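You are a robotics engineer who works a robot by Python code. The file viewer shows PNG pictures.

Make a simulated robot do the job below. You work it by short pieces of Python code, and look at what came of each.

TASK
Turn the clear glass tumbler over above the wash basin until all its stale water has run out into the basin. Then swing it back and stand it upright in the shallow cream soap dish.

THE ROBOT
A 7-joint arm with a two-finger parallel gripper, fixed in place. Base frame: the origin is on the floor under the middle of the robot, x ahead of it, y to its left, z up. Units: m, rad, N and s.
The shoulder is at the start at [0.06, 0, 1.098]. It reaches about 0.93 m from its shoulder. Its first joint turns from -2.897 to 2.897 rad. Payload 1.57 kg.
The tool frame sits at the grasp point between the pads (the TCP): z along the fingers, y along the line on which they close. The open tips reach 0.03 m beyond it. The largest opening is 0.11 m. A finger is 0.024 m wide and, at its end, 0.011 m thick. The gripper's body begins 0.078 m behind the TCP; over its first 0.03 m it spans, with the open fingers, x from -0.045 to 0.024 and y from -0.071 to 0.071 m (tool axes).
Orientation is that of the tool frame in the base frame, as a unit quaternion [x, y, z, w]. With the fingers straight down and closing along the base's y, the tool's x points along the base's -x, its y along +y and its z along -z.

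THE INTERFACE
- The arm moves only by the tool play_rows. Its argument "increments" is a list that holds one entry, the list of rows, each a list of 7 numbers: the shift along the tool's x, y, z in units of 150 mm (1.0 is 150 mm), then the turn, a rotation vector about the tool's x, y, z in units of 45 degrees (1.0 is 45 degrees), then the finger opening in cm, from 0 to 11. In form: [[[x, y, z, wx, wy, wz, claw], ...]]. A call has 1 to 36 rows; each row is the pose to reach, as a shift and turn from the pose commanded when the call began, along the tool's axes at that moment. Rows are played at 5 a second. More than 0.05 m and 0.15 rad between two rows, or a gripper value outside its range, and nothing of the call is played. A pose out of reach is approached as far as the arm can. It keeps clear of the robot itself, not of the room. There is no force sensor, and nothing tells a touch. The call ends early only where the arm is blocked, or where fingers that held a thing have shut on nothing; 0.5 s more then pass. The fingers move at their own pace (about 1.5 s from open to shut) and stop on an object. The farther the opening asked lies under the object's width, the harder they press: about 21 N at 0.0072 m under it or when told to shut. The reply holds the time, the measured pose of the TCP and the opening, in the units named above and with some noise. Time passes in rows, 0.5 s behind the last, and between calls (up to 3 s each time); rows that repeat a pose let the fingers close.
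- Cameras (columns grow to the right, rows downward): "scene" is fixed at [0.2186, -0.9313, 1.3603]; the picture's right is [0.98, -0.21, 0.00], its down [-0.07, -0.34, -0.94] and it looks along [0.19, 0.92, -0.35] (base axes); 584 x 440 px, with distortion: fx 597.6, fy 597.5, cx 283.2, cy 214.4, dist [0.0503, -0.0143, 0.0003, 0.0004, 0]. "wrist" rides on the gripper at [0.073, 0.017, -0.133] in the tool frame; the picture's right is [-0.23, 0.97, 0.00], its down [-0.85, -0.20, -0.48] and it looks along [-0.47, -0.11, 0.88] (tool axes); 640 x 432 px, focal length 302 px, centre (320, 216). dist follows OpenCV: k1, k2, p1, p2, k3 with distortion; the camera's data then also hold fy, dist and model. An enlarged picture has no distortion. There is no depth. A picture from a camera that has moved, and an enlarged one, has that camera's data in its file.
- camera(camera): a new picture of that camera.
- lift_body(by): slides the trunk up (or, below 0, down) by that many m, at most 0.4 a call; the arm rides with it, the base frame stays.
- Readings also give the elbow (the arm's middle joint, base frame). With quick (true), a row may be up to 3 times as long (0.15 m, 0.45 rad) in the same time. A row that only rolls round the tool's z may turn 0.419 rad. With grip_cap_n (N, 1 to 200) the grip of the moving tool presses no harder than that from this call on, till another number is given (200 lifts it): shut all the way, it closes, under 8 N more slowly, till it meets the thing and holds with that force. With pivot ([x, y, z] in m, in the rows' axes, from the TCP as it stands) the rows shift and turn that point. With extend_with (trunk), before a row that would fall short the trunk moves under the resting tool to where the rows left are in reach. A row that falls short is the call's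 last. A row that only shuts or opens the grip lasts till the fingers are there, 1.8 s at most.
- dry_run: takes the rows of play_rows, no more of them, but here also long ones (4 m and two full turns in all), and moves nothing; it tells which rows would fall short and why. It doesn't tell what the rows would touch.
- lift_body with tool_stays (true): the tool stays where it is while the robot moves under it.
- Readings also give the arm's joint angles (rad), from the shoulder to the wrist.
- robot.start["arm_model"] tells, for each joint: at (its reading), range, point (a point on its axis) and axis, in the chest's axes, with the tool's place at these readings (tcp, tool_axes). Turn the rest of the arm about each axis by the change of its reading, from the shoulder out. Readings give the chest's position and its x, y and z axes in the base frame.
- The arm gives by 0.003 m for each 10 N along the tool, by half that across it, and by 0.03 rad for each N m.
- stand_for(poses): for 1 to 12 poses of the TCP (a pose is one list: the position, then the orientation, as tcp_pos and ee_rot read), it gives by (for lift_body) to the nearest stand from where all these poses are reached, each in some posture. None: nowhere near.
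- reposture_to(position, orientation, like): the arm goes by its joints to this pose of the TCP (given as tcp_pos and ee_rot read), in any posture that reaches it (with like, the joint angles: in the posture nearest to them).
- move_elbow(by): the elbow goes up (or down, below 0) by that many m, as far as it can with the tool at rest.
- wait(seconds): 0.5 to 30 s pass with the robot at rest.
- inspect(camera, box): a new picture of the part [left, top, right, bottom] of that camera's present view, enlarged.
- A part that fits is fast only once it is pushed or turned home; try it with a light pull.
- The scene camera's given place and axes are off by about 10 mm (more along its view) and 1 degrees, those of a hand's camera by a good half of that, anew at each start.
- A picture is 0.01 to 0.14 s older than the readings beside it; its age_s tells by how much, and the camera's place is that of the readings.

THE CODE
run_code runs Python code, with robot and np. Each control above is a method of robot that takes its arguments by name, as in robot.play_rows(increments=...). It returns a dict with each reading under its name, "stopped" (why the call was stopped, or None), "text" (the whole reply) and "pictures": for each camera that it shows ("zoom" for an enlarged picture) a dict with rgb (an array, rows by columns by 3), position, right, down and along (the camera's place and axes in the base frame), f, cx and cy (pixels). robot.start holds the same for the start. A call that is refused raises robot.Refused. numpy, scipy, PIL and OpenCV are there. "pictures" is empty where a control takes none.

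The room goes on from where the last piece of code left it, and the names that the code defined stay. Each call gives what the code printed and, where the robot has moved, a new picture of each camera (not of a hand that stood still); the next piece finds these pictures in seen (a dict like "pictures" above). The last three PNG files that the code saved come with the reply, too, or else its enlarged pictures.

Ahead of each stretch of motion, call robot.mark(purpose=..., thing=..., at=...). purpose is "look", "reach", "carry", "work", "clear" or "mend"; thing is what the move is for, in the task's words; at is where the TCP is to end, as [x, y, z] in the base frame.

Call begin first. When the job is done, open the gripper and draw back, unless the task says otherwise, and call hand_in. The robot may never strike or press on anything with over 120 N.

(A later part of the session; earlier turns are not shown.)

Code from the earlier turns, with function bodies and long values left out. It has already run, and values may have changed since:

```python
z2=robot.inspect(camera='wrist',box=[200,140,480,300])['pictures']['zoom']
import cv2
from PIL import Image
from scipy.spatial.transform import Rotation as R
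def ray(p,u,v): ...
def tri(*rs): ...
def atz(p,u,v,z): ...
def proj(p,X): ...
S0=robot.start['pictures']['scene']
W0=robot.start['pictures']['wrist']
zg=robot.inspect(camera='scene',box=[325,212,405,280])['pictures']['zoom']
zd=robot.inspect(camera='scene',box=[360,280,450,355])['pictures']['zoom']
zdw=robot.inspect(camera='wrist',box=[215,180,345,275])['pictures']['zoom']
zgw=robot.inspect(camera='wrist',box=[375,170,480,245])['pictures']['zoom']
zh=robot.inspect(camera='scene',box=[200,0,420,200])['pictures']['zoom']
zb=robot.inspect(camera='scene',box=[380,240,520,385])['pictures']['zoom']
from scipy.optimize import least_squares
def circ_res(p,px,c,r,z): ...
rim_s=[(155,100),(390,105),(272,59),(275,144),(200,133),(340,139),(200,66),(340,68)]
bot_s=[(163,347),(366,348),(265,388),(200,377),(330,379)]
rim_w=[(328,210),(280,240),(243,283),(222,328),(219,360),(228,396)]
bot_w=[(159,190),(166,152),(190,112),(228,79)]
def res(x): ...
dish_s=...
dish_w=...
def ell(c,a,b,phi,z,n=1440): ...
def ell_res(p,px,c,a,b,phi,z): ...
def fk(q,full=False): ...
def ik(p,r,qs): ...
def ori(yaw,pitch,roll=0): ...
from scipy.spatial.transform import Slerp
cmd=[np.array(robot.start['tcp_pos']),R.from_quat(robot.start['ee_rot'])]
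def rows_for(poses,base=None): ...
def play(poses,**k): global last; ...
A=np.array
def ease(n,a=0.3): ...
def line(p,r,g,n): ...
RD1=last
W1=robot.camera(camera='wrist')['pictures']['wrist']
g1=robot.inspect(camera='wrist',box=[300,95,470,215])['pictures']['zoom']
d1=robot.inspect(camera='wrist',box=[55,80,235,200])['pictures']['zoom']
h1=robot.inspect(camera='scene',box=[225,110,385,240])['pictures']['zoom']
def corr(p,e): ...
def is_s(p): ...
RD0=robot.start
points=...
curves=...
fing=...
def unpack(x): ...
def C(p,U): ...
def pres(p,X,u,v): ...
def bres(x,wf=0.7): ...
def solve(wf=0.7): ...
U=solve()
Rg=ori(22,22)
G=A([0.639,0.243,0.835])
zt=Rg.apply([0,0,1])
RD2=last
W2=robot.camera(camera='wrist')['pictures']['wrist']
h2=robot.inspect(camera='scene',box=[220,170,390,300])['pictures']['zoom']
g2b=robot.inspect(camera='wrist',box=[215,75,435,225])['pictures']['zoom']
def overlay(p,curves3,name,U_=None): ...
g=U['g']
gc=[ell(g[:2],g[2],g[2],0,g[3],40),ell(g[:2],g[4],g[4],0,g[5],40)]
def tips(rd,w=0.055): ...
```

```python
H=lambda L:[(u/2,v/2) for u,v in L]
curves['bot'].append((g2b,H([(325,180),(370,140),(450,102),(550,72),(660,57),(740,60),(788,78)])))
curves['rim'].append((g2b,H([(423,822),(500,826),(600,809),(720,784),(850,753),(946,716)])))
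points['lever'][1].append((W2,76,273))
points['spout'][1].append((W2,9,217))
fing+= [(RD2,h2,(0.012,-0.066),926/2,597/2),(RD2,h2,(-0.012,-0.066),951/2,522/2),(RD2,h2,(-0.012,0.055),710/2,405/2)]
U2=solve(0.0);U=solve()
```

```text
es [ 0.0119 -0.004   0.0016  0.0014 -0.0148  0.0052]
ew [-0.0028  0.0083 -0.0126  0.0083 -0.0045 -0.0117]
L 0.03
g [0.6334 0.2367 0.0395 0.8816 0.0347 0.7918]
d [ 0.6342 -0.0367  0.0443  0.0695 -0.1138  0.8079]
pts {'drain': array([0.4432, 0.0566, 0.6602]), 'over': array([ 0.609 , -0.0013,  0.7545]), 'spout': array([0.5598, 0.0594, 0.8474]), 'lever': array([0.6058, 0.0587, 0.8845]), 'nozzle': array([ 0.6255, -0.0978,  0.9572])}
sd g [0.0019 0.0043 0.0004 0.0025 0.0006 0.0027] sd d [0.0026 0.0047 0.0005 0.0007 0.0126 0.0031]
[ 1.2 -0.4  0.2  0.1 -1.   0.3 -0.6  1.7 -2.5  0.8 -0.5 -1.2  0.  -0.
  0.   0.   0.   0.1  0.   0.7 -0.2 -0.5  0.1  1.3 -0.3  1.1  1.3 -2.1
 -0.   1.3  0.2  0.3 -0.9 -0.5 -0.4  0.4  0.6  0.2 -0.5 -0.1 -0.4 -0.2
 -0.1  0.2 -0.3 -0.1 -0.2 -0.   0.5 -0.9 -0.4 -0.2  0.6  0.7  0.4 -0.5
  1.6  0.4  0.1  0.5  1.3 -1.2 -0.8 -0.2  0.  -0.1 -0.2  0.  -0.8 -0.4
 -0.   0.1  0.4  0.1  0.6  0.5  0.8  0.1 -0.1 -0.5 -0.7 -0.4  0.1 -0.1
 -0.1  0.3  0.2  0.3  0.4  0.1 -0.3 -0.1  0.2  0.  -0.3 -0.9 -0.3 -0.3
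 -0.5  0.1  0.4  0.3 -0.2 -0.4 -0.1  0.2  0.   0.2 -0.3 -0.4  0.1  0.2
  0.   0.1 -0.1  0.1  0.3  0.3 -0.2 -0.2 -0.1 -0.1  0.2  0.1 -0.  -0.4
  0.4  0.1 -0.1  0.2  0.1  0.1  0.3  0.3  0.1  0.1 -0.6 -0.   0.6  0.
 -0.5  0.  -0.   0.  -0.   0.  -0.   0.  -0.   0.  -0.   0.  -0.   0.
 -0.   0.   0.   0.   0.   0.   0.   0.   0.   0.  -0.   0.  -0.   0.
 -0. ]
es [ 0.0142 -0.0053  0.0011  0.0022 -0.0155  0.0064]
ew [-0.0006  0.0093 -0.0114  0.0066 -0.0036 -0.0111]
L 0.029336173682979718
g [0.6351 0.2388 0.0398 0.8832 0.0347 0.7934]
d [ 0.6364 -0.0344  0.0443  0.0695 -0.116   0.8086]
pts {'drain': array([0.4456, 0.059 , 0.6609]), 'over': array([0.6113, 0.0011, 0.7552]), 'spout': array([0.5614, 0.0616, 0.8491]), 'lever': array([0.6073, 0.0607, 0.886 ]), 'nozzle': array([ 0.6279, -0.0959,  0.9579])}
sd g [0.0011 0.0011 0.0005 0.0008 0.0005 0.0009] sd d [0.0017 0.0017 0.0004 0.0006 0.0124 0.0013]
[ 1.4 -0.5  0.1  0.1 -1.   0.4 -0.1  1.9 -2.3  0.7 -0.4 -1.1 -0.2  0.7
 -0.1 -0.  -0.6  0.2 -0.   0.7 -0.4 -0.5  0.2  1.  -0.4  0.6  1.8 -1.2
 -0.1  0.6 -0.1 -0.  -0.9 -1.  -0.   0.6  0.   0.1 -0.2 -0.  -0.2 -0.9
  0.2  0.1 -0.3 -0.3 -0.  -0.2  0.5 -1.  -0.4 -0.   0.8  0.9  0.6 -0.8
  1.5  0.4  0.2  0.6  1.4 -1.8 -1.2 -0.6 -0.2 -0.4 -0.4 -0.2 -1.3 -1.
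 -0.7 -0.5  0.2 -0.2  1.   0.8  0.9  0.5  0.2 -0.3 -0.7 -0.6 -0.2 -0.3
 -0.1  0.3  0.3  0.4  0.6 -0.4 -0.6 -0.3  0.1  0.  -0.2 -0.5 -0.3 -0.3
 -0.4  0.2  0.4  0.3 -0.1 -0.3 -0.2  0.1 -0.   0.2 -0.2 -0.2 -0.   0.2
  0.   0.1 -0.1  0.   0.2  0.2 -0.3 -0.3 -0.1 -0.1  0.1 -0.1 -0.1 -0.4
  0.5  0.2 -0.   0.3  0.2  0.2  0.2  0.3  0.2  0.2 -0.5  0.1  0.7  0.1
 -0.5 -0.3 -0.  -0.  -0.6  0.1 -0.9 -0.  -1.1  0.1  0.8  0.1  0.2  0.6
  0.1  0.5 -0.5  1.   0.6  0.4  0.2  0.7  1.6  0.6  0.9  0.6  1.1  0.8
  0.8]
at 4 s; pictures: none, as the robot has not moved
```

```python
def unpack(x):
    return dict(es=x[:6],ew=x[6:12],L=x[12],g=x[13:19],d=x[19:25],pts={k:x[25+3*i:28+3*i] for i,k in enumerate(points)},fs=x[-2:])
def C(p,U):
    q=corr(p,U['es'] if is_s(p) else U['ew']);q['f']=p['f']*(1+U['fs'][0 if is_s(p) else 1]);q['fy']=q['f'];return q
def solve(wf=0.7,sf=0.02,verbose=False):
    x0=np.r_[np.zeros(12),0.03,[0.64,0.24,0.04,0.885,0.036,0.79],[0.638,-0.03,0.043,0.067,-0.1,0.805],np.concatenate([v[0] for v in points.values()]),0,0]
    s=least_squares(lambda x:np.r_[bres(x,wf),x[-2:]/sf],x0,x_scale=0.01,loss='soft_l1');U=unpack(s.x)
    for k,v in U.items():print(k,v)
    sd=np.sqrt(np.diag(np.linalg.inv(s.jac.T@s.jac)));print('sd g',sd[13:19],'sd d',sd[19:25],'cost',s.cost)
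    if verbose:print(np.round(s.fun,1))
    return U
Ua=solve(0.7,0.0001);Ub=solve(0.7,0.02,True)
```

```text
es [ 0.0142 -0.0053  0.0011  0.0022 -0.0155  0.0064]
ew [-0.0006  0.0093 -0.0114  0.0066 -0.0036 -0.0111]
L 0.029336154555282237
g [0.6351 0.2388 0.0398 0.8832 0.0347 0.7934]
d [ 0.6364 -0.0344  0.0443  0.0695 -0.116   0.8086]
pts {'drain': array([0.4456, 0.059 , 0.6609]), 'over': array([0.6113, 0.0011, 0.7552]), 'spout': array([0.5614, 0.0616, 0.8491]), 'lever': array([0.6073, 0.0607, 0.886 ]), 'nozzle': array([ 0.6279, -0.0959,  0.9579])}
fs [0. 0.]
sd g [0.0011 0.0011 0.0005 0.0008 0.0005 0.0009] sd d [0.0017 0.0017 0.0004 0.0006 0.0124 0.0013] cost 25.52370865406025
es [ 0.0133 -0.0062 -0.0026  0.0014 -0.0144  0.0058]
ew [-0.0007  0.0092 -0.0119  0.0063 -0.0028 -0.0114]
L 0.02949515347440191
g [0.6351 0.2388 0.0397 0.8831 0.0346 0.7934]
d [ 0.6364 -0.0338  0.0443  0.0694 -0.1163  0.8088]
pts {'drain': array([0.4461, 0.0593, 0.6614]), 'over': array([0.6114, 0.0016, 0.7555]), 'spout': array([0.5615, 0.0617, 0.8491]), 'lever': array([0.6073, 0.061 , 0.886 ]), 'nozzle': array([ 0.6278, -0.0953,  0.9579])}
fs [0.0061 0.0027]
sd g [0.0011 0.0011 0.0005 0.0008 0.0006 0.0009] sd d [0.0017 0.0018 0.0005 0.0006 0.0127 0.0014] cost 25.241356395789644
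[ 1.3 -0.6 -0.3  0.1 -1.   0.4 -0.1  1.8 -2.4  0.6 -0.3 -1.1 -0.2  0.7
 -0.1 -0.  -0.6  0.2 -0.   0.7 -0.3 -0.5  0.2  0.9 -0.4  0.5  1.7 -1.
 -0.1  0.6 -0.  -0.1 -0.9 -1.  -0.1  0.7  0.1  0.1 -0.2 -0.  -0.1 -0.9
  0.1 -0.  -0.3 -0.3 -0.  -0.3  0.4 -1.  -0.3  0.   0.8  0.9  0.6 -0.8
  1.5  0.4  0.2  0.6  1.4 -1.7 -1.2 -0.5 -0.2 -0.3 -0.4 -0.2 -1.3 -1.
 -0.7 -0.5  0.1 -0.3  1.1  0.6  0.7  0.4  0.2 -0.3 -0.7 -0.6 -0.2 -0.3
 -0.2  0.3  0.3  0.4  0.6 -0.4 -0.5 -0.2  0.1  0.1 -0.1 -0.4 -0.3 -0.3
 -0.5  0.2  0.4  0.3 -0.1 -0.3 -0.2  0.1 -0.   0.2 -0.2 -0.2 -0.   0.2
  0.   0.1 -0.1  0.   0.2  0.2 -0.3 -0.3 -0.1 -0.1  0.1 -0.1 -0.1 -0.5
  0.5  0.2 -0.   0.3  0.2  0.2  0.2  0.4  0.2  0.2 -0.4  0.1  0.7  0.1
 -0.5 -0.4 -0.1  0.  -0.6 -0.1 -1.1 -0.1 -1.3  0.1  0.9  0.2  0.2  0.5
  0.   0.5 -0.5  0.9  0.6  0.3  0.2  0.7  1.7  0.7  1.   0.7  1.1  0.7
  0.7  0.3  0.1]
at 4 s; pictures: none, as the robot has not moved
```

```python
U=Ub
cmd[0]=cmd[0]+A([0,-0.002,-0.0007]);cmd[1]=R.from_rotvec(np.radians([-0.25,0,0]))*cmd[1]
G=A([0.636,0.2393,0.841])
robot.mark(purpose='reach',thing='clear glass tumbler',at=G.tolist())
play(line(G,Rg,11,7)+[(G,Rg,0)])
RD3=last
W3=robot.camera(camera='wrist')['pictures']['wrist']
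g3=robot.inspect(camera='wrist',box=[160,90,500,320])['pictures']['zoom']
h3=robot.inspect(camera='scene',box=[300,200,420,290])['pictures']['zoom']
```

```text
clock: 7.5
tcp_pos: [0.6361, 0.2396, 0.8389]
ee_rot: [-0.157, 0.813, 0.106, 0.551]
grip_width: 0.0765
joint angles: [-0.408, 0.262, 1.107, 1.314, 0.031, -0.73, 0.03]
elbow: [0.2464, 0.0811, 1.2467]
joints allow a turn about the tool's z of: [2.967, -2.967]
trunk travel left (down, up): [-0.505, 0.085]
chest position: [-0.0006, 0.0001, 1.0978]
chest axes: [[1.0, 0.0, 0.0], [0.0, 1.0, 0.0], [0.0, 0.0, 1.0]]
err [ 0.0001  0.0003 -0.0021] [ 0.0571 -0.2428 -0.1655]
at 8 s; pictures: scene, wrist, 026_zoom.png, 027_zoom.png
```

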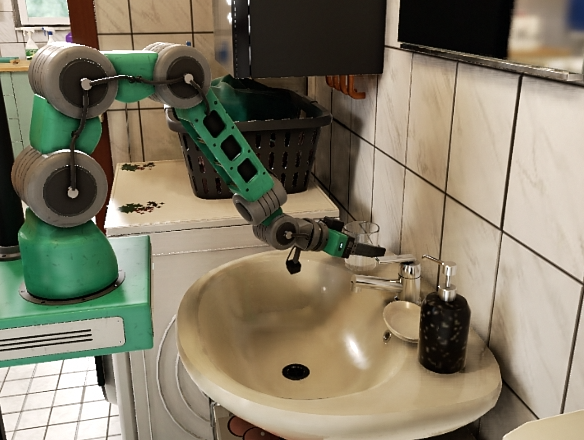

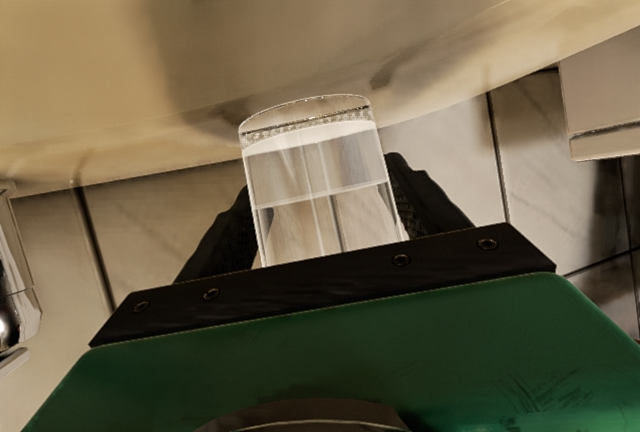

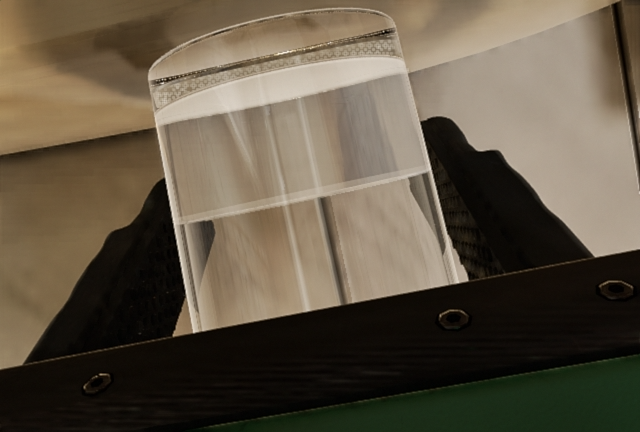

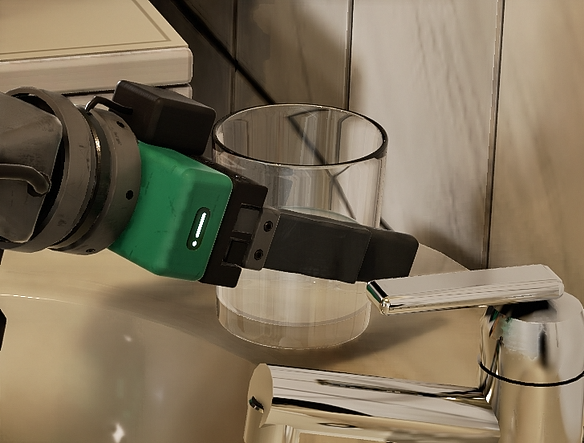

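```python
g=U['g'];gc=[ell(g[:2],g[2],g[2],0,g[3],40),ell(g[:2],g[4],g[4],0,g[5],40)]
overlay(g3,gc,'a.png');overlay(h3,gc+[tips(RD3,0.038)],'b.png')
Sc=C(S0,U)
for z in(0.92,0.934):print(atz(Sc,150,236,z),atz(Sc,151,303,z))
print('bowl edge',[atz(Sc,u/2,v/2,0.785)[:2] for u,v in[(398,640),(440,560),(560,517),(690,540),(810,700),(750,775),(620,798),(480,755)]])
P=A([0.49,0.165,0.865])
print(robot.dry_run(increments=[rows_for([(G+[0,0,.03],Rg,0),(P,ori(21,22),0),(P,ori(21,22,80),0),(P,ori(21,18,160),0)])])['text'])
```

```text
[0.184  0.1977 0.92  ] [ 0.1881 -0.083   0.92  ]
[0.1855 0.1623 0.934 ] [ 0.1895 -0.1097  0.934 ]
bowl edge [array([0.2649, 0.0855]), array([0.3206, 0.247 ]), array([0.469 , 0.3292]), array([0.5992, 0.2367]), array([ 0.6074, -0.0923]), array([ 0.5216, -0.1816]), array([ 0.4154, -0.1884]), array([ 0.3178, -0.1119])]
every row is in reach
at 8 s; pictures: scene, wrist, a.png, b.png
```

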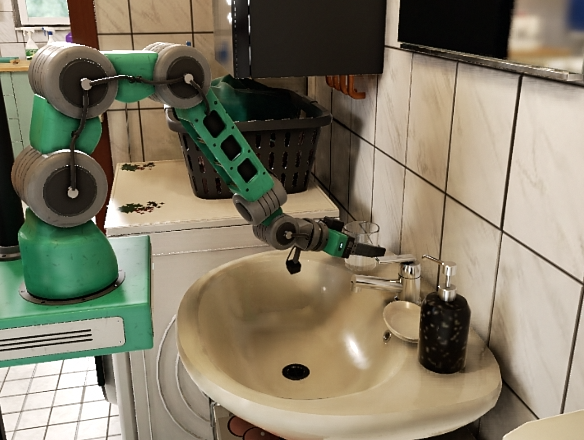

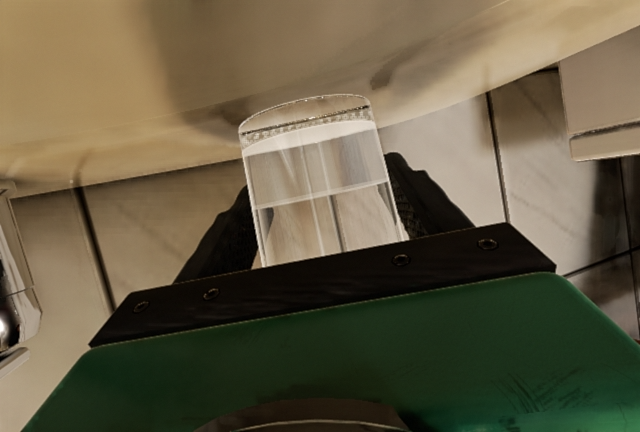

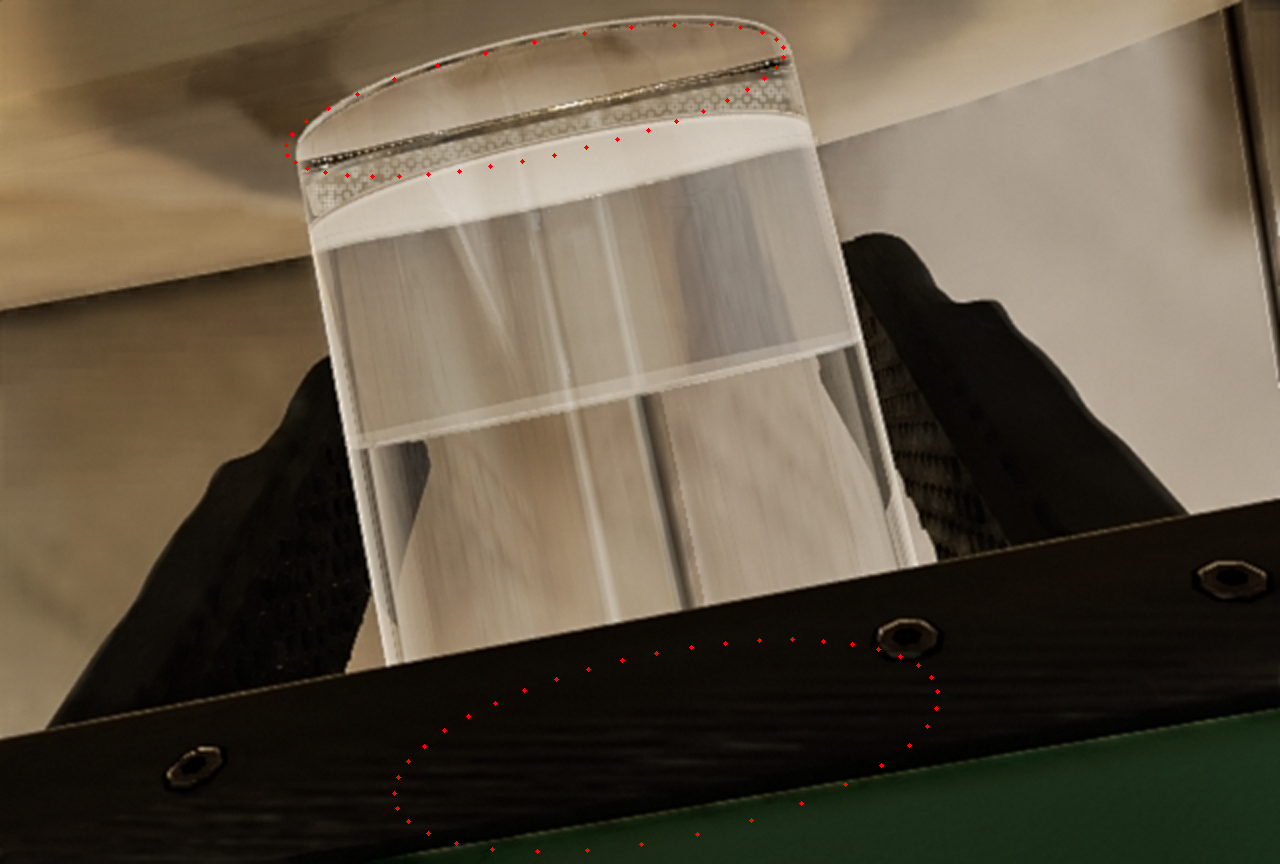

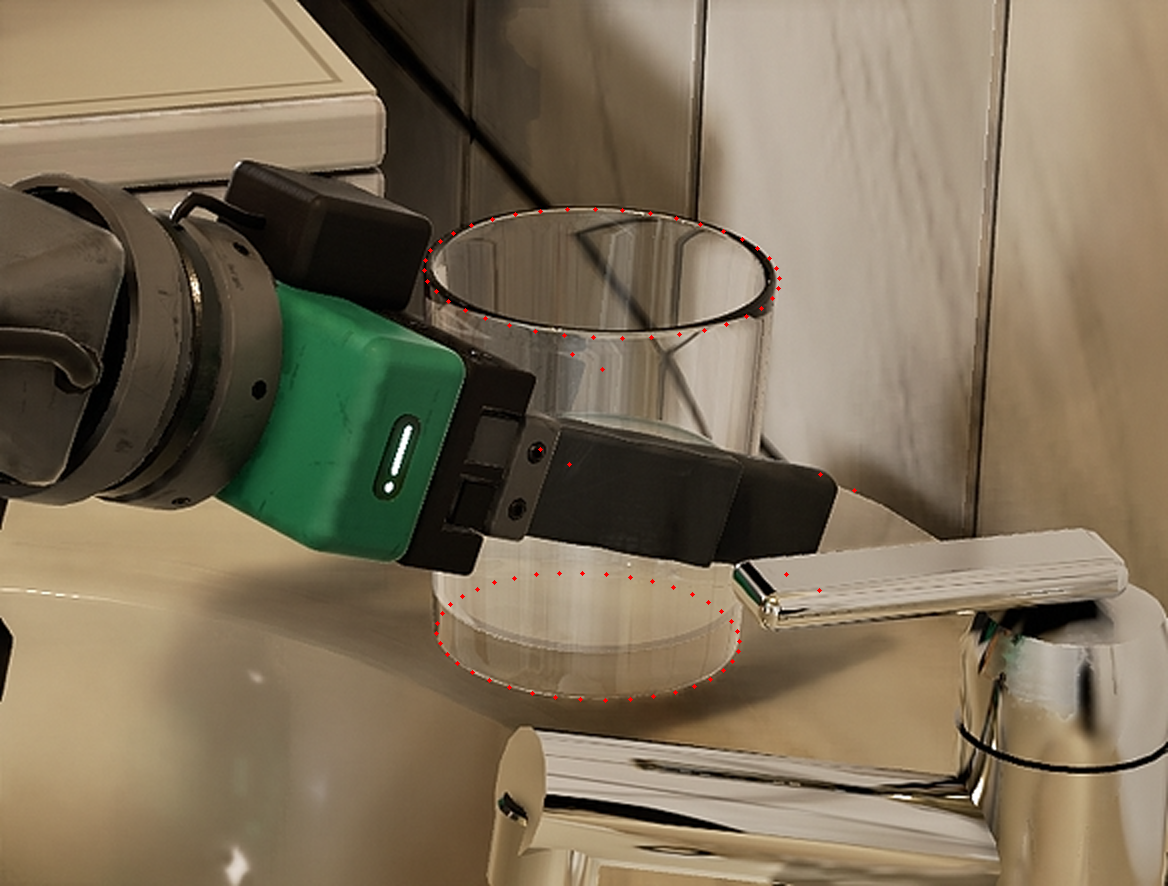

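```python
from math import comb
def bez(ctrl,r,g,n,a=0.3):
    Pp=[cmd[0]]+[A(c) for c in ctrl];m=len(Pp)-1
    t=np.linspace(0,1,500);B=sum(comb(m,i)*((1-t)**(m-i)*t**i)[:,None]*Pp[i] for i in range(m+1))
    L=np.r_[0,np.cumsum(np.linalg.norm(np.diff(B,axis=0),axis=1))];L/=L[-1]
    sl=Slerp([0,1],R.concatenate([cmd[1],r]))
    return [(A([np.interp(s,L,B[:,k]) for k in range(3)]),sl(s),g) for s in ease(n,a)]
P=A([0.485,0.16,0.867])
robot.mark(purpose='carry',thing='clear glass tumbler',at=P.tolist())
play(bez([G+[0,0,0.04],G+[-0.02,-0.008,0.04],P],ori(21,22),0,13,0.4))
RD4=last
g4=robot.inspect(camera='wrist',box=[160,90,500,320])['pictures']['zoom']
h4=robot.inspect(camera='scene',box=[230,190,390,310])['pictures']['zoom']
```

```text
clock: 10.6
tcp_pos: [0.4856, 0.1614, 0.8652]
ee_rot: [-0.15, 0.814, 0.105, 0.551]
grip_width: 0.0765
joint angles: [-0.346, -0.25, 1.215, 1.955, -0.037, -0.967, -0.033]
elbow: [0.1634, 0.0372, 1.3101]
joints allow a turn about the tool's z of: [2.967, -2.967]
trunk travel left (down, up): [-0.505, 0.085]
chest position: [-0.0005, 0.0002, 1.0977]
chest axes: [[1.0, 0.0, -0.0001], [0.0, 1.0, -0.0002], [0.0001, 0.0002, 1.0]]
err [ 0.0006  0.0014 -0.0018] [ 0.391  -0.116   0.1005]
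at 11 s; pictures: scene, wrist, 032_zoom.png, 033_zoom.png
```

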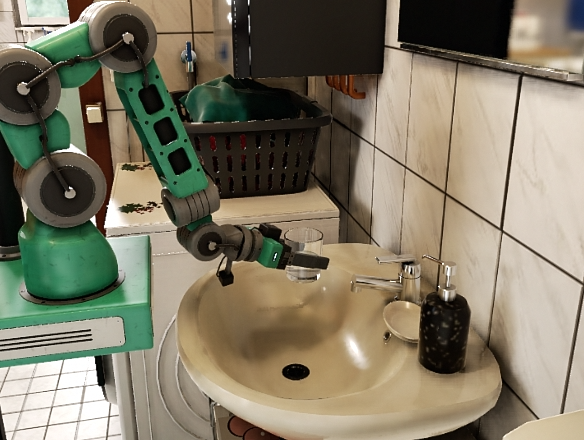

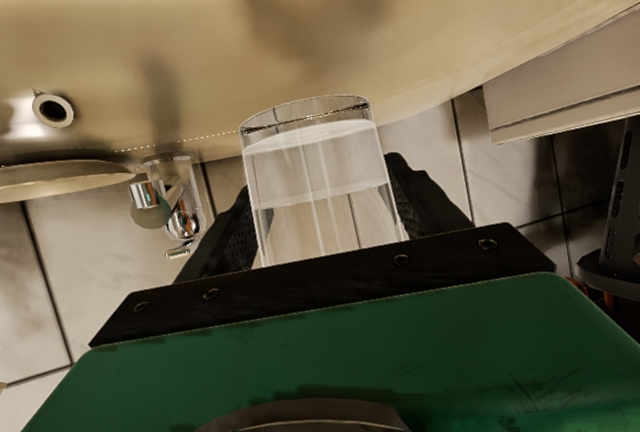

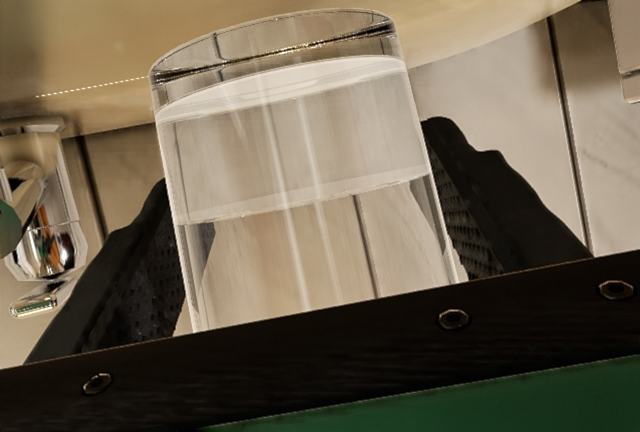

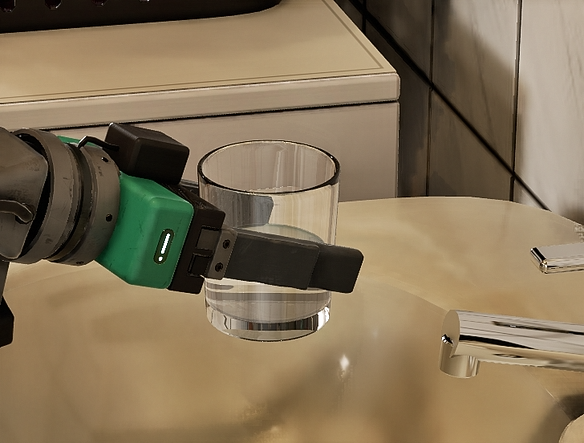

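```python
d4=robot.inspect(camera='wrist',box=[0,85,240,270])['pictures']['zoom']
st=A([2.5,5,7,8,8,7,6,5]+[4]*14+[5,6,7,8,8,8,7,6,4,1.5]);rolls=np.cumsum(st);print(len(rolls),rolls[-1])
def pourpose(ph):
    s=np.clip((ph-100)/65,0,1);s=s*s*(3-2*s)
    return (P+s*A([0.01,0.004,0.012]),ori(21,22-12*s,ph),0)
up_t=Rg.inv().apply([0,0,1])
ps=[pourpose(ph) for ph in rolls]
print([round(float(np.degrees(np.arccos(r.apply(up_t)[2])))) for _,r,_ in ps], max((a[1].inv()*b[1]).magnitude() for a,b in zip(ps,ps[1:])))
ps+= [ps[-1]]*4
dr=robot.dry_run(increments=[rows_for(ps)])['text'];print(dr)
if 'every row is in reach' in dr:
    robot.mark(purpose='work',thing='clear glass tumbler',at=ps[-1][0].tolist())
    play(ps);RD5=last
    g5=robot.inspect(camera='wrist',box=[160,90,500,320])['pictures']['zoom']
    h5=robot.inspect(camera='scene',box=[200,190,480,400])['pictures']['zoom']
```

```text
32 165.0
[2, 7, 13, 21, 28, 35, 40, 45, 48, 52, 56, 59, 63, 66, 70, 74, 77, 81, 84, 88, 91, 94, 99, 104, 111, 118, 125, 132, 138, 142, 144, 145] 0.14478212615174754
every row is in reach
clock: 17.8
tcp_pos: [0.4937, 0.1653, 0.8787]
ee_rot: [0.728, 0.235, 0.644, -0.032]
grip_width: 0.0761
joint angles: [-0.246, -0.166, 1.349, 1.812, -0.353, -1.234, 2.525]
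elbow: [0.1893, 0.0333, 1.2758]
joints allow a turn about the tool's z of: [1.571, -3.316]
trunk travel left (down, up): [-0.505, 0.085]
chest position: [0.0002, -0.0006, 1.0965]
chest axes: [[1.0, 0.0, -0.0001], [0.0, 1.0, -0.0001], [0.0001, 0.0001, 1.0]]
err [-0.0013  0.0013 -0.0003] [ 0.0485 -0.2531 -0.2573]
at 18 s; pictures: scene, wrist, 035_zoom.png, 038_zoom.png, 039_zoom.png
```

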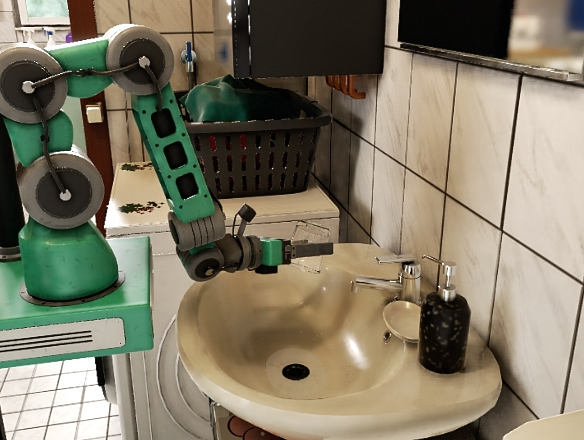

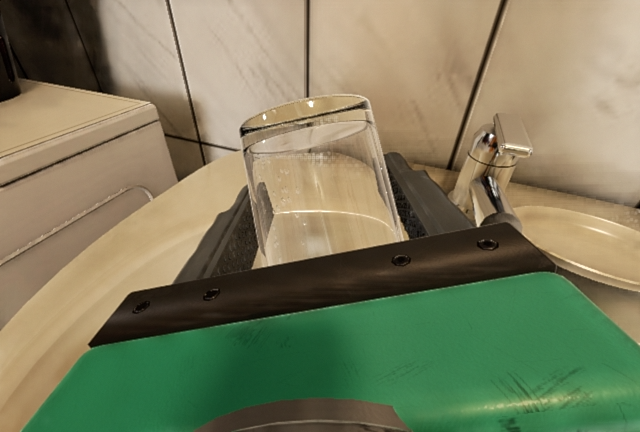

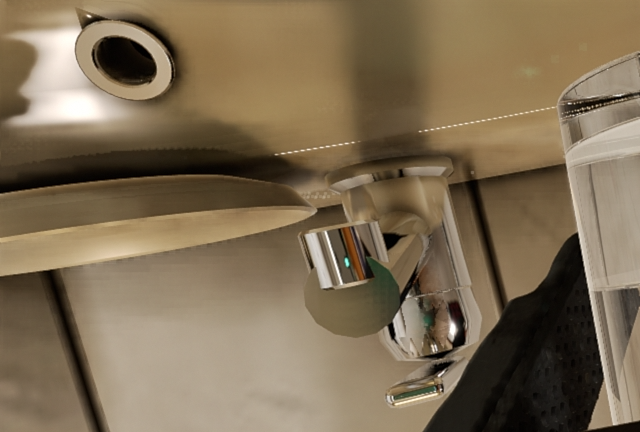

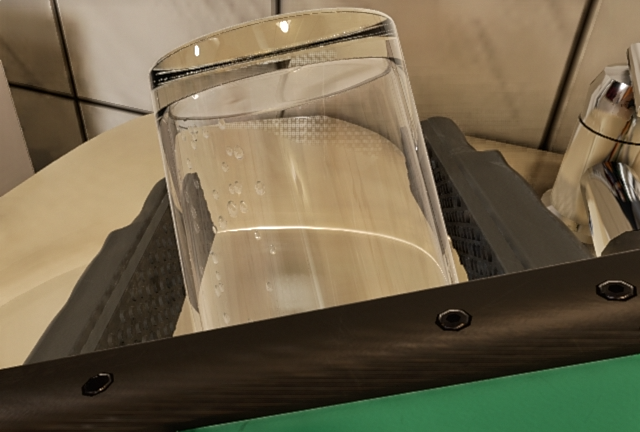

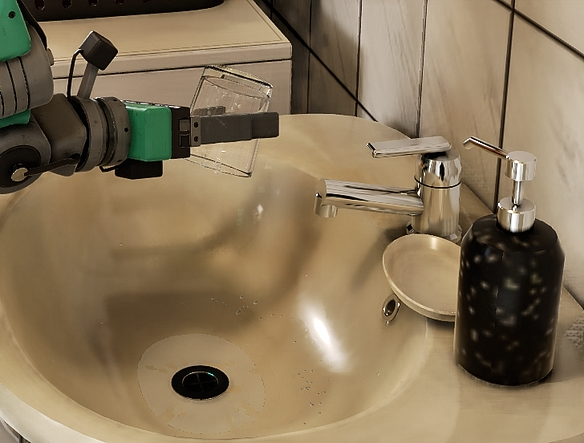

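```python
d5=robot.inspect(camera='wrist',box=[480,190,640,298])['pictures']['zoom']
t5=robot.inspect(camera='wrist',box=[420,100,620,240])['pictures']['zoom']
h5b=robot.inspect(camera='scene',box=[260,205,360,290])['pictures']['zoom']
```

```text
at 18 s; pictures: 041_zoom.png, 042_zoom.png, 043_zoom.png
```

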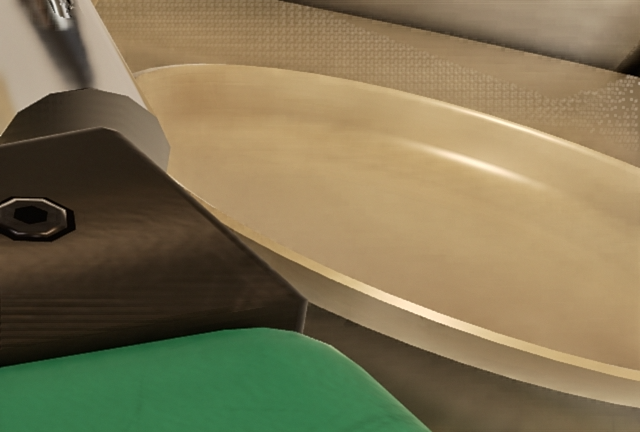

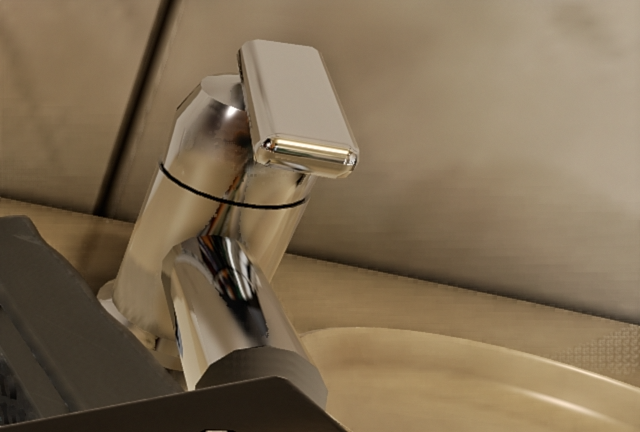

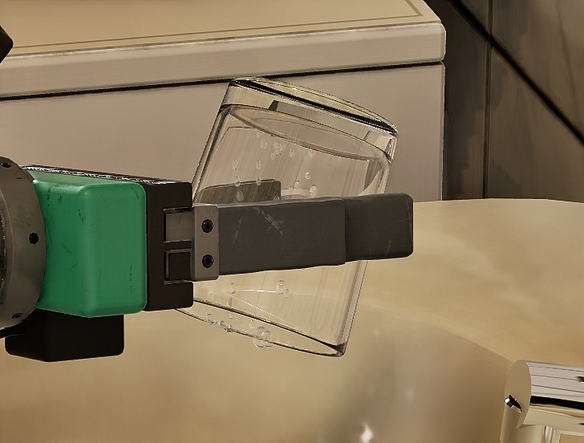

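```python
curves['dish'].append((d4,[(317,210),(280,224),(220,240),(130,257),(50,269),(2,276)]))
curves['dish'].append((d5,[(140,72),(200,64),(280,69),(360,81),(440,99),(520,122),(600,150),(638,167),(260,245),(340,283),(420,315),(500,343),(580,368),(638,381)]))
points['over'][1].append((d4,124,60));points['spout'][1].append((d4,351,297));points['lever'][1].append((d4,415,395));points['lever'][1].append((t5,308,157))
fing+=[(RD5,h5b,(0.012,0.049),413,195),(RD5,h5b,(-0.012,0.049),413,256)]
U=solve(0.7,0.01,True)
print(robot.wait(seconds=1.5)['text'])
h5c=robot.inspect(camera='scene',box=[260,205,360,290])['pictures']['zoom']
```

```text
es [ 0.0121 -0.0043 -0.0013  0.0028 -0.0138  0.0099]
ew [-0.0004  0.0087 -0.0119  0.0076 -0.0047 -0.0085]
L 0.02987328327087339
g [0.6349 0.2389 0.0399 0.8823 0.0348 0.7926]
d [ 0.6354 -0.0344  0.0444  0.0695 -0.1159  0.8076]
pts {'drain': array([0.4445, 0.0595, 0.6606]), 'over': array([0.6102, 0.0005, 0.7535]), 'spout': array([0.5611, 0.061 , 0.8473]), 'lever': array([0.6067, 0.0608, 0.8847]), 'nozzle': array([ 0.627 , -0.0963,  0.9567])}
fs [0.0026 0.0007]
sd g [0.0008 0.0006 0.0004 0.0005 0.0005 0.0006] sd d [0.0009 0.001  0.0003 0.0005 0.0118 0.0009] cost 33.2685168280091
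[ 1.2 -0.4 -0.1  0.2 -0.9  0.7 -0.1  1.7 -2.4  0.8 -0.5 -0.8 -0.   0.6
 -0.1 -0.  -0.5  0.3  1.   0.3 -0.6 -1.5 -0.3  1.1  0.5  0.7 -0.2  0.
  1.5 -2.7 -0.8  1.5  0.5  0.4  0.2  0.3 -1.1 -0.8 -0.3  0.5  0.   0.2
 -0.4  0.6 -0.7  0.  -0.1 -0.  -0.1 -1.2  0.3  0.  -0.3 -0.4  0.1 -0.3
  0.4 -1.  -0.3  0.1  0.9  1.   0.7 -0.8  1.5  0.3  0.1  0.5  1.3 -1.8
 -1.3 -0.6 -0.2 -0.4 -0.4 -0.  -1.3 -1.  -0.7 -0.6  0.1 -0.3  0.8  0.7
  0.8  0.5  0.3 -0.2 -0.6 -0.5 -0.4 -0.4 -0.2  0.4  0.4  0.5  0.7 -0.6
 -0.5 -0.2  0.1  0.  -0.2 -0.4 -0.5 -0.5 -0.6  0.1  0.4  0.3 -0.2 -0.3
 -0.4 -0.  -0.   0.3 -0.   0.   0.1  0.2 -0.1 -0.1 -0.3 -0.3  0.   0.1
 -0.3 -0.3 -0.1 -0.1  0.2  0.1 -0.2 -0.3  0.7  0.4  0.1  0.3  0.2  0.2
 -0.1 -0.  -0.2 -0.1 -0.7 -0.   0.6  0.1 -0.4  1.  -1.   0.3  0.8  0.8
  1.2 -0.1 -0.3 -0.4 -0.1  0.3  0.5  0.6  0.1  0.5  0.2 -0.1 -0.2  0.2
 -0.2 -0.3 -0.   0.1 -0.7 -0.1 -0.9 -0.2 -1.   0.5  0.6  0.5 -0.   0.8
  0.1  0.6  0.1  1.1  1.1  0.1  0.6  0.5  2.   1.1  0.4  1.   0.6  1.1
  0.5 -0.2  0.2 -0.   0.5  0.3  0.1]
clock: 19.8
tcp_pos: [0.4938, 0.1653, 0.8788]
ee_rot: [0.728, 0.235, 0.643, -0.032]
grip_width: 0.0761
joint angles: [-0.246, -0.166, 1.349, 1.812, -0.353, -1.234, 2.525]
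elbow: [0.1893, 0.0333, 1.2758]
trunk travel left (down, up): [-0.505, 0.085]
chest position: [0.0002, -0.0006, 1.0965]
chest axes: [[1.0, 0.0, -0.0001], [0.0, 1.0, -0.0001], [0.0001, 0.0001, 1.0]]
at 20 s; pictures: scene, wrist, 045_zoom.png
```

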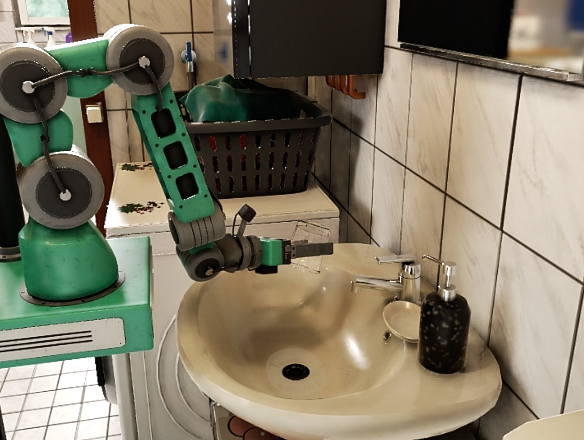

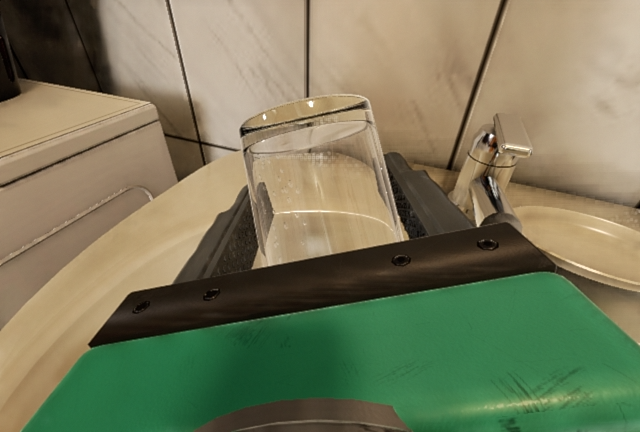

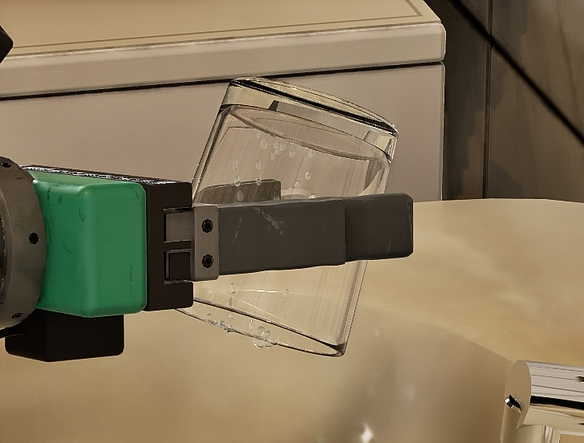

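```python
zbC=C(zb,U)
s=least_squares(lambda x:ell_res(zbC,[(194,372),(215,395),(265,408),(310,402),(338,382)],x[:2],x[2],x[2],0,0.7926),[0.63,-0.16,0.035]);DP=s.x;print('disp',DP)
print('collar',tri(ray(zbC,286,150),ray(C(W1,U),9,266)))
print('tap base',atz(C(zd,U),310,112,0.797),atz(C(d4,U),390,175,0.795),tri(ray(C(zd,U),310,112),ray(C(d4,U),390,177)))
def seg(Pn,a,b):
    a=A(a);b=A(b);t=np.clip((Pn-a)@(b-a)/((b-a)@(b-a)),0,1);return np.linalg.norm(Pn-a-t[:,None]*(b-a),axis=1)
obs={'spout':([0.568,0.061,0.846],[0.66,0.061,0.83],0.016),'tap':([0.674,0.061,0.79],[0.674,0.061,0.87],0.025),'lever':([0.612,0.061,0.885],[0.68,0.061,0.885],0.013),
     'disp':([*DP[:2],0.79],[*DP[:2],0.895],0.041),'nozzle':([*DP[:2],0.96],[0.627,-0.096,0.957],0.007)}
def box(x,y,z): return A(np.meshgrid(*[np.linspace(a,b,max(2,int(abs(b-a)/0.006)+1)) for a,b in(x,y,z)])).reshape(3,-1).T
R3=R.from_quat(RD3['ee_rot']);g=U['g']
glass_t=R3.inv().apply(np.concatenate([ell(A(RD3['tcp_pos'][:2]),r,r,0,z,36) for r,z in zip(np.linspace(.036,.04,8),np.linspace(g[5],g[3],8))])-RD3['tcp_pos'])
def hand(w):
    h=w/2;return np.concatenate([box((-.012,.012),(s*h,s*(h+.011)),(0,.03)) for s in(1,-1)]+[box((-.015,.015),(s*h,s*(h+.022)),(-.078,0.003)) for s in(1,-1)]+[box((-.045,.024),(-.071,.071),(-.135,-.078)),box((.05,.095),(-.005,.045),(-.17,-.125))])
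def clear(poses,w=0.0765,glass=True):
    Pn=np.concatenate([hand(w)]+([glass_t] if glass else []))
    return {k:round(float(min(seg(p+r.apply(Pn),a,b).min()-rad for p,r,_ in poses)),4) for k,(a,b,rad) in obs.items()}
D=A([0.6354,-0.0344,0.8425])
for yaw in(0,4,8,12,16,20): print(yaw,clear([(D,ori(yaw,22),0)],0.09))
```

```text
disp [ 0.6456 -0.1454  0.0394]
collar (array([ 0.6483, -0.1453,  0.9226]), [2.634100380025336e-06, 2.6341003798788667e-06])
tap base [0.6725 0.0564 0.797 ] [0.6662 0.0611 0.795 ] (array([0.674 , 0.0597, 0.7948]), [0.00027231714529287707, 0.0002723171452929541])
0 {'spout': 0.0123, 'tap': 0.0149, 'lever': 0.0196, 'disp': 0.003, 'nozzle': 0.0572}
4 {'spout': 0.0127, 'tap': 0.0137, 'lever': 0.022, 'disp': 0.0035, 'nozzle': 0.0541}
8 {'spout': 0.013, 'tap': 0.0133, 'lever': 0.0242, 'disp': 0.0033, 'nozzle': 0.0512}
12 {'spout': 0.0136, 'tap': 0.0137, 'lever': 0.026, 'disp': 0.0027, 'nozzle': 0.0485}
16 {'spout': 0.0146, 'tap': 0.0149, 'lever': 0.0275, 'disp': 0.0015, 'nozzle': 0.0462}
20 {'spout': 0.0158, 'tap': 0.0169, 'lever': 0.0288, 'disp': -0.0002, 'nozzle': 0.044}
at 20 s; pictures: none, as the robot has not moved
```

```python
def tool_plane(p,rd,u,v,x):
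    o,d=ray(C(p,U),u,v);Ri=R.from_quat(rd['ee_rot']).inv();o=Ri.apply(o-rd['tcp_pos']);d=Ri.apply(d);return o+d*(x-o[0])/d[0]
im=cv2.resize(W0['rgb'][135:275,390:600],None,fx=6,fy=6,interpolation=cv2.INTER_CUBIC);im=(255*(im/255.)**0.55).astype(np.uint8);Image.fromarray(im).save('a.png')
im=cv2.resize(W0['rgb'][175:345,70:260],None,fx=6,fy=6,interpolation=cv2.INTER_CUBIC);im=(255*(im/255.)**0.55).astype(np.uint8);Image.fromarray(im).save('b.png')
for uv in[(411,149),(429,147),(446,163),(461,163),(490,186),(496,193),(530,216)]: print(uv,tool_plane(W0,RD0,*uv,0.012),tool_plane(W0,RD0,*uv,0.014))
```

```text
(411, 149) [0.012  0.0558 0.0315] [0.014  0.0545 0.0256]
(429, 147) [0.012  0.0654 0.0281] [0.014  0.0637 0.0223]
(446, 163) [ 0.012   0.065  -0.0008] [ 0.014   0.0633 -0.0057]
(461, 163) [ 0.012   0.0707 -0.0047] [ 0.014   0.0689 -0.0094]
(490, 186) [ 0.012   0.0708 -0.0336] [ 0.014   0.069  -0.0374]
(496, 193) [ 0.012   0.0699 -0.0401] [ 0.014   0.0682 -0.0436]
(530, 216) [ 0.012   0.0714 -0.0593] [ 0.014   0.0695 -0.0621]
at 20 s; pictures: a.png, b.png
```

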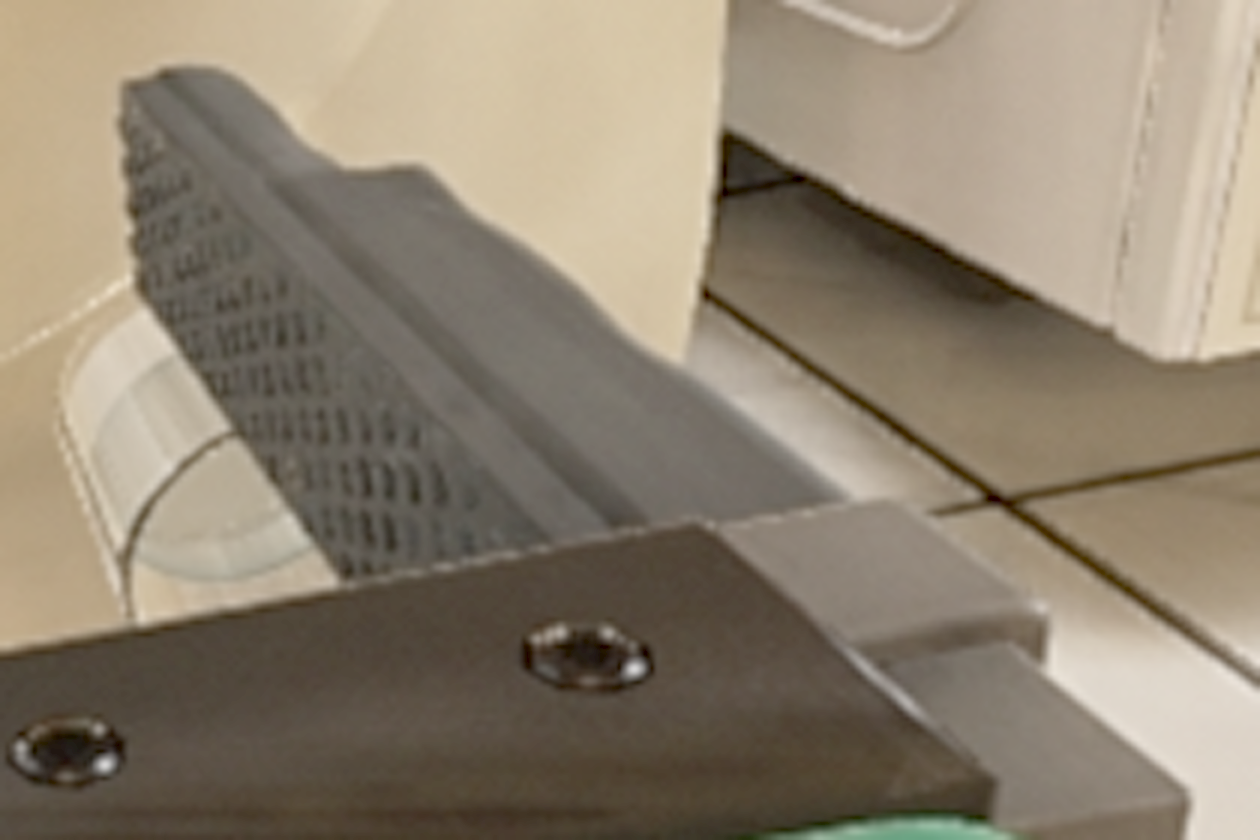

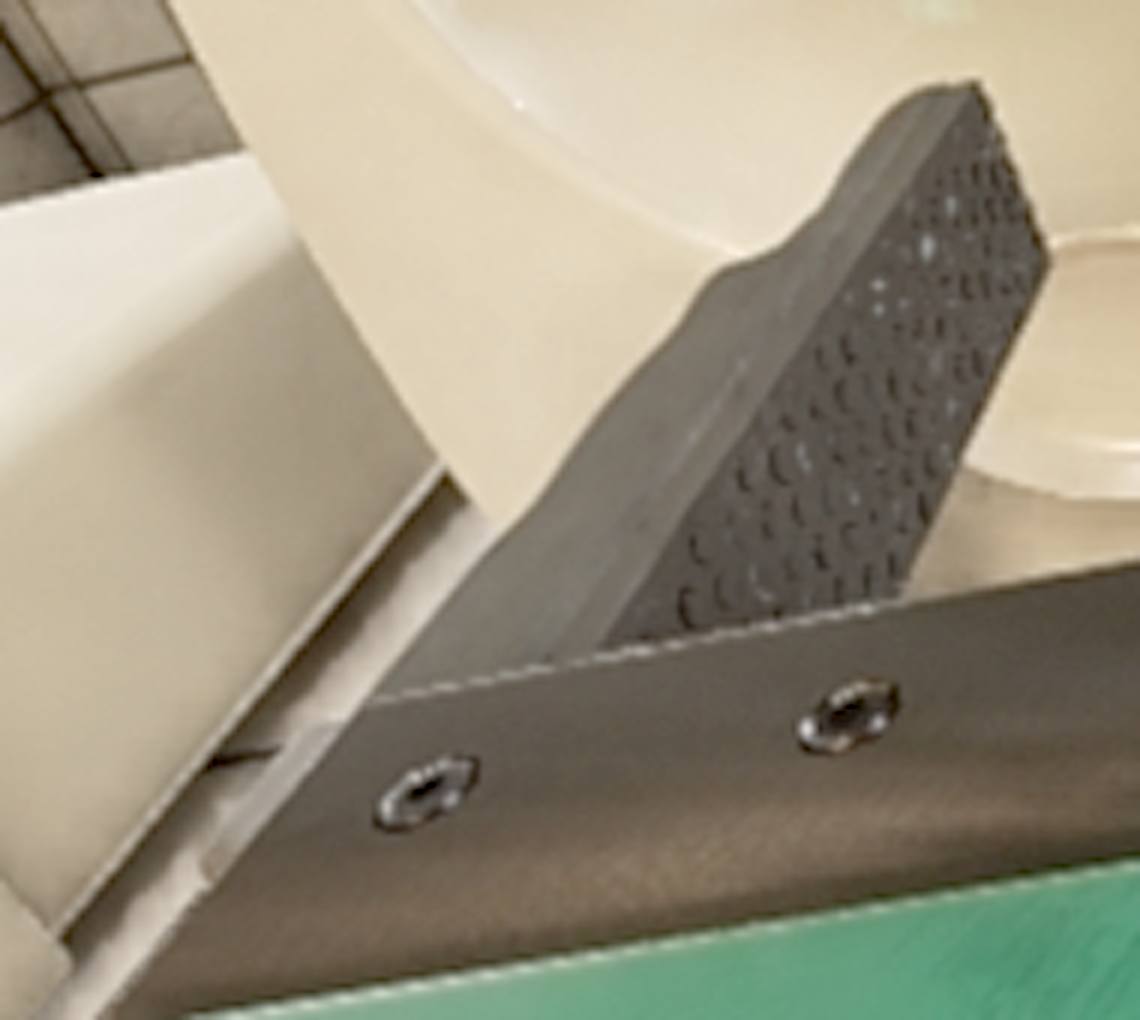

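```python
def hand(w):
    h=w/2;return np.concatenate([box((-.012,.012),(s*h,s*(h+.011)),(0,.03)) for s in(1,-1)]+[box((-.014,.014),(s*h,s*(h+.0165)),(-.078,0.002)) for s in(1,-1)]+[box((-.045,.024),(-.071,.071),(-.135,-.078)),box((.05,.095),(-.005,.045),(-.17,-.125))])
D=A([0.6355,-0.0328,0.8425]);Rd=ori(4,22);Dh=D+[0,0,0.028]
tr=bez([[0.475,0.03,0.905],[0.47,-0.06,0.90],[0.52,-0.042,0.89],Dh],Rd,0,23,0.35)
pos=[cmd[0]]*13+[p for p,_,_ in tr]
sr=np.r_[ease(25,0.18),np.ones(11)];sy=np.r_[np.zeros(13),ease(17),np.ones(6)]
ps=[(pos[i],ori(21-17*sy[i],10+12*min(1,sr[i]/0.7),165*(1-sr[i])),0) for i in range(36)]
mx=max((a[1].inv()*b[1]).magnitude() for a,b in zip(ps,ps[1:]));cl=clear(ps);print(mx,cl)
print('wrist min x',min((p-0.243*r.apply([0,0,1]))[0] for p,r,_ in ps))
print('hand low',min((p+r.apply(hand(0.0765)))[:,2].min() for p,r,_ in ps))
dr=robot.dry_run(increments=[rows_for(ps)])['text'];print(dr)
if 'every row is in reach' in dr and min(cl.values())>0.013 and mx<0.15:
    robot.mark(purpose='carry',thing='clear glass tumbler',at=D.tolist())
    play(ps);RD6=last
    g6=robot.inspect(camera='wrist',box=[130,0,490,243])['pictures']['zoom']
    h6=robot.inspect(camera='scene',box=[335,240,475,360])['pictures']['zoom']
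```

```text
0.1412326310105651 {'spout': 0.0286, 'tap': 0.0185, 'lever': 0.0258, 'disp': 0.0172, 'nozzle': 0.0382}
wrist min x 0.26155374050802416
hand low 0.8165045061848117
every row is in reach
clock: 27.4
tcp_pos: [0.6354, -0.0334, 0.8694]
ee_rot: [-0.027, 0.828, 0.021, 0.56]
grip_width: 0.0761
joint angles: [0.206, -0.087, 1.333, 1.405, -0.325, -0.658, -0.304]
elbow: [0.2037, -0.0314, 1.2647]
joints allow a turn about the tool's z of: [3.316, -2.618]
trunk travel left (down, up): [-0.505, 0.085]
chest position: [-0.0003, -0.0005, 1.0938]
chest axes: [[1.0, 0.0, -0.0003], [0.0, 1.0, 0.0], [0.0003, 0.0, 1.0]]
err [-0.0001 -0.0006 -0.0011] [ 0.2697 -0.1338 -0.0892]
at 27 s; pictures: scene, wrist, 049_zoom.png, 050_zoom.png
```

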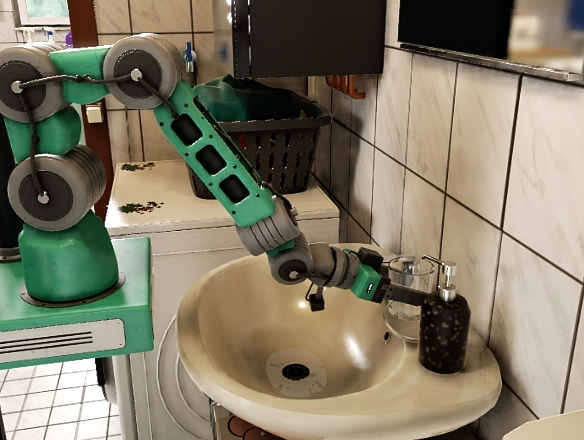

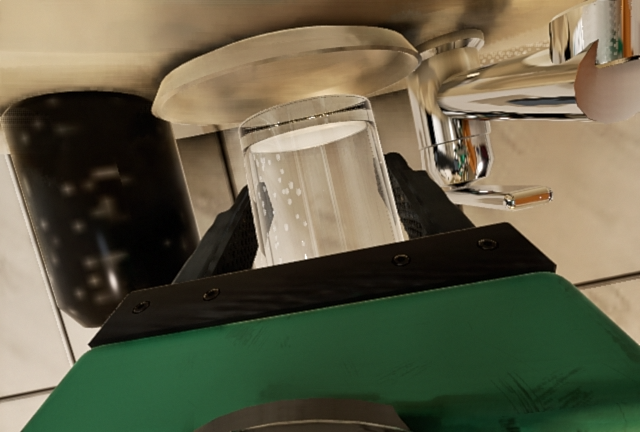

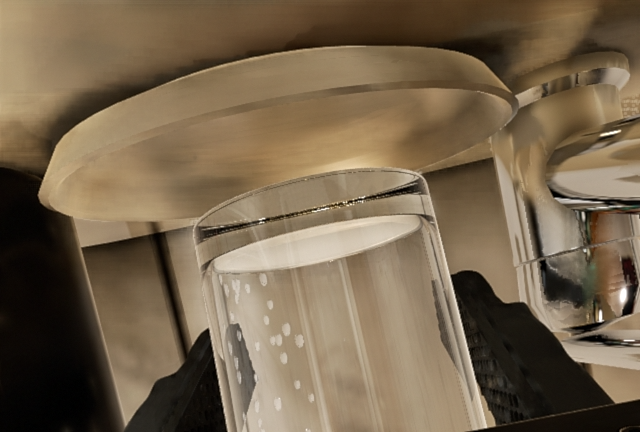

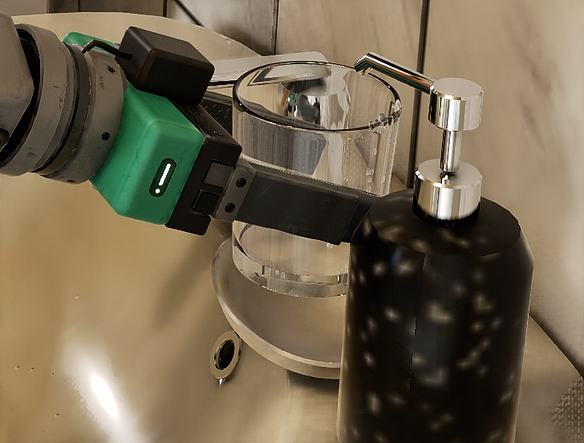

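```python
g6b=robot.inspect(camera='wrist',box=[228,80,388,188])['pictures']['zoom']
h6b=robot.inspect(camera='scene',box=[365,285,445,350])['pictures']['zoom']
h6c=robot.inspect(camera='scene',box=[370,245,450,305])['pictures']['zoom']
```

```text
at 27 s; pictures: 052_zoom.png, 053_zoom.png, 054_zoom.png
```

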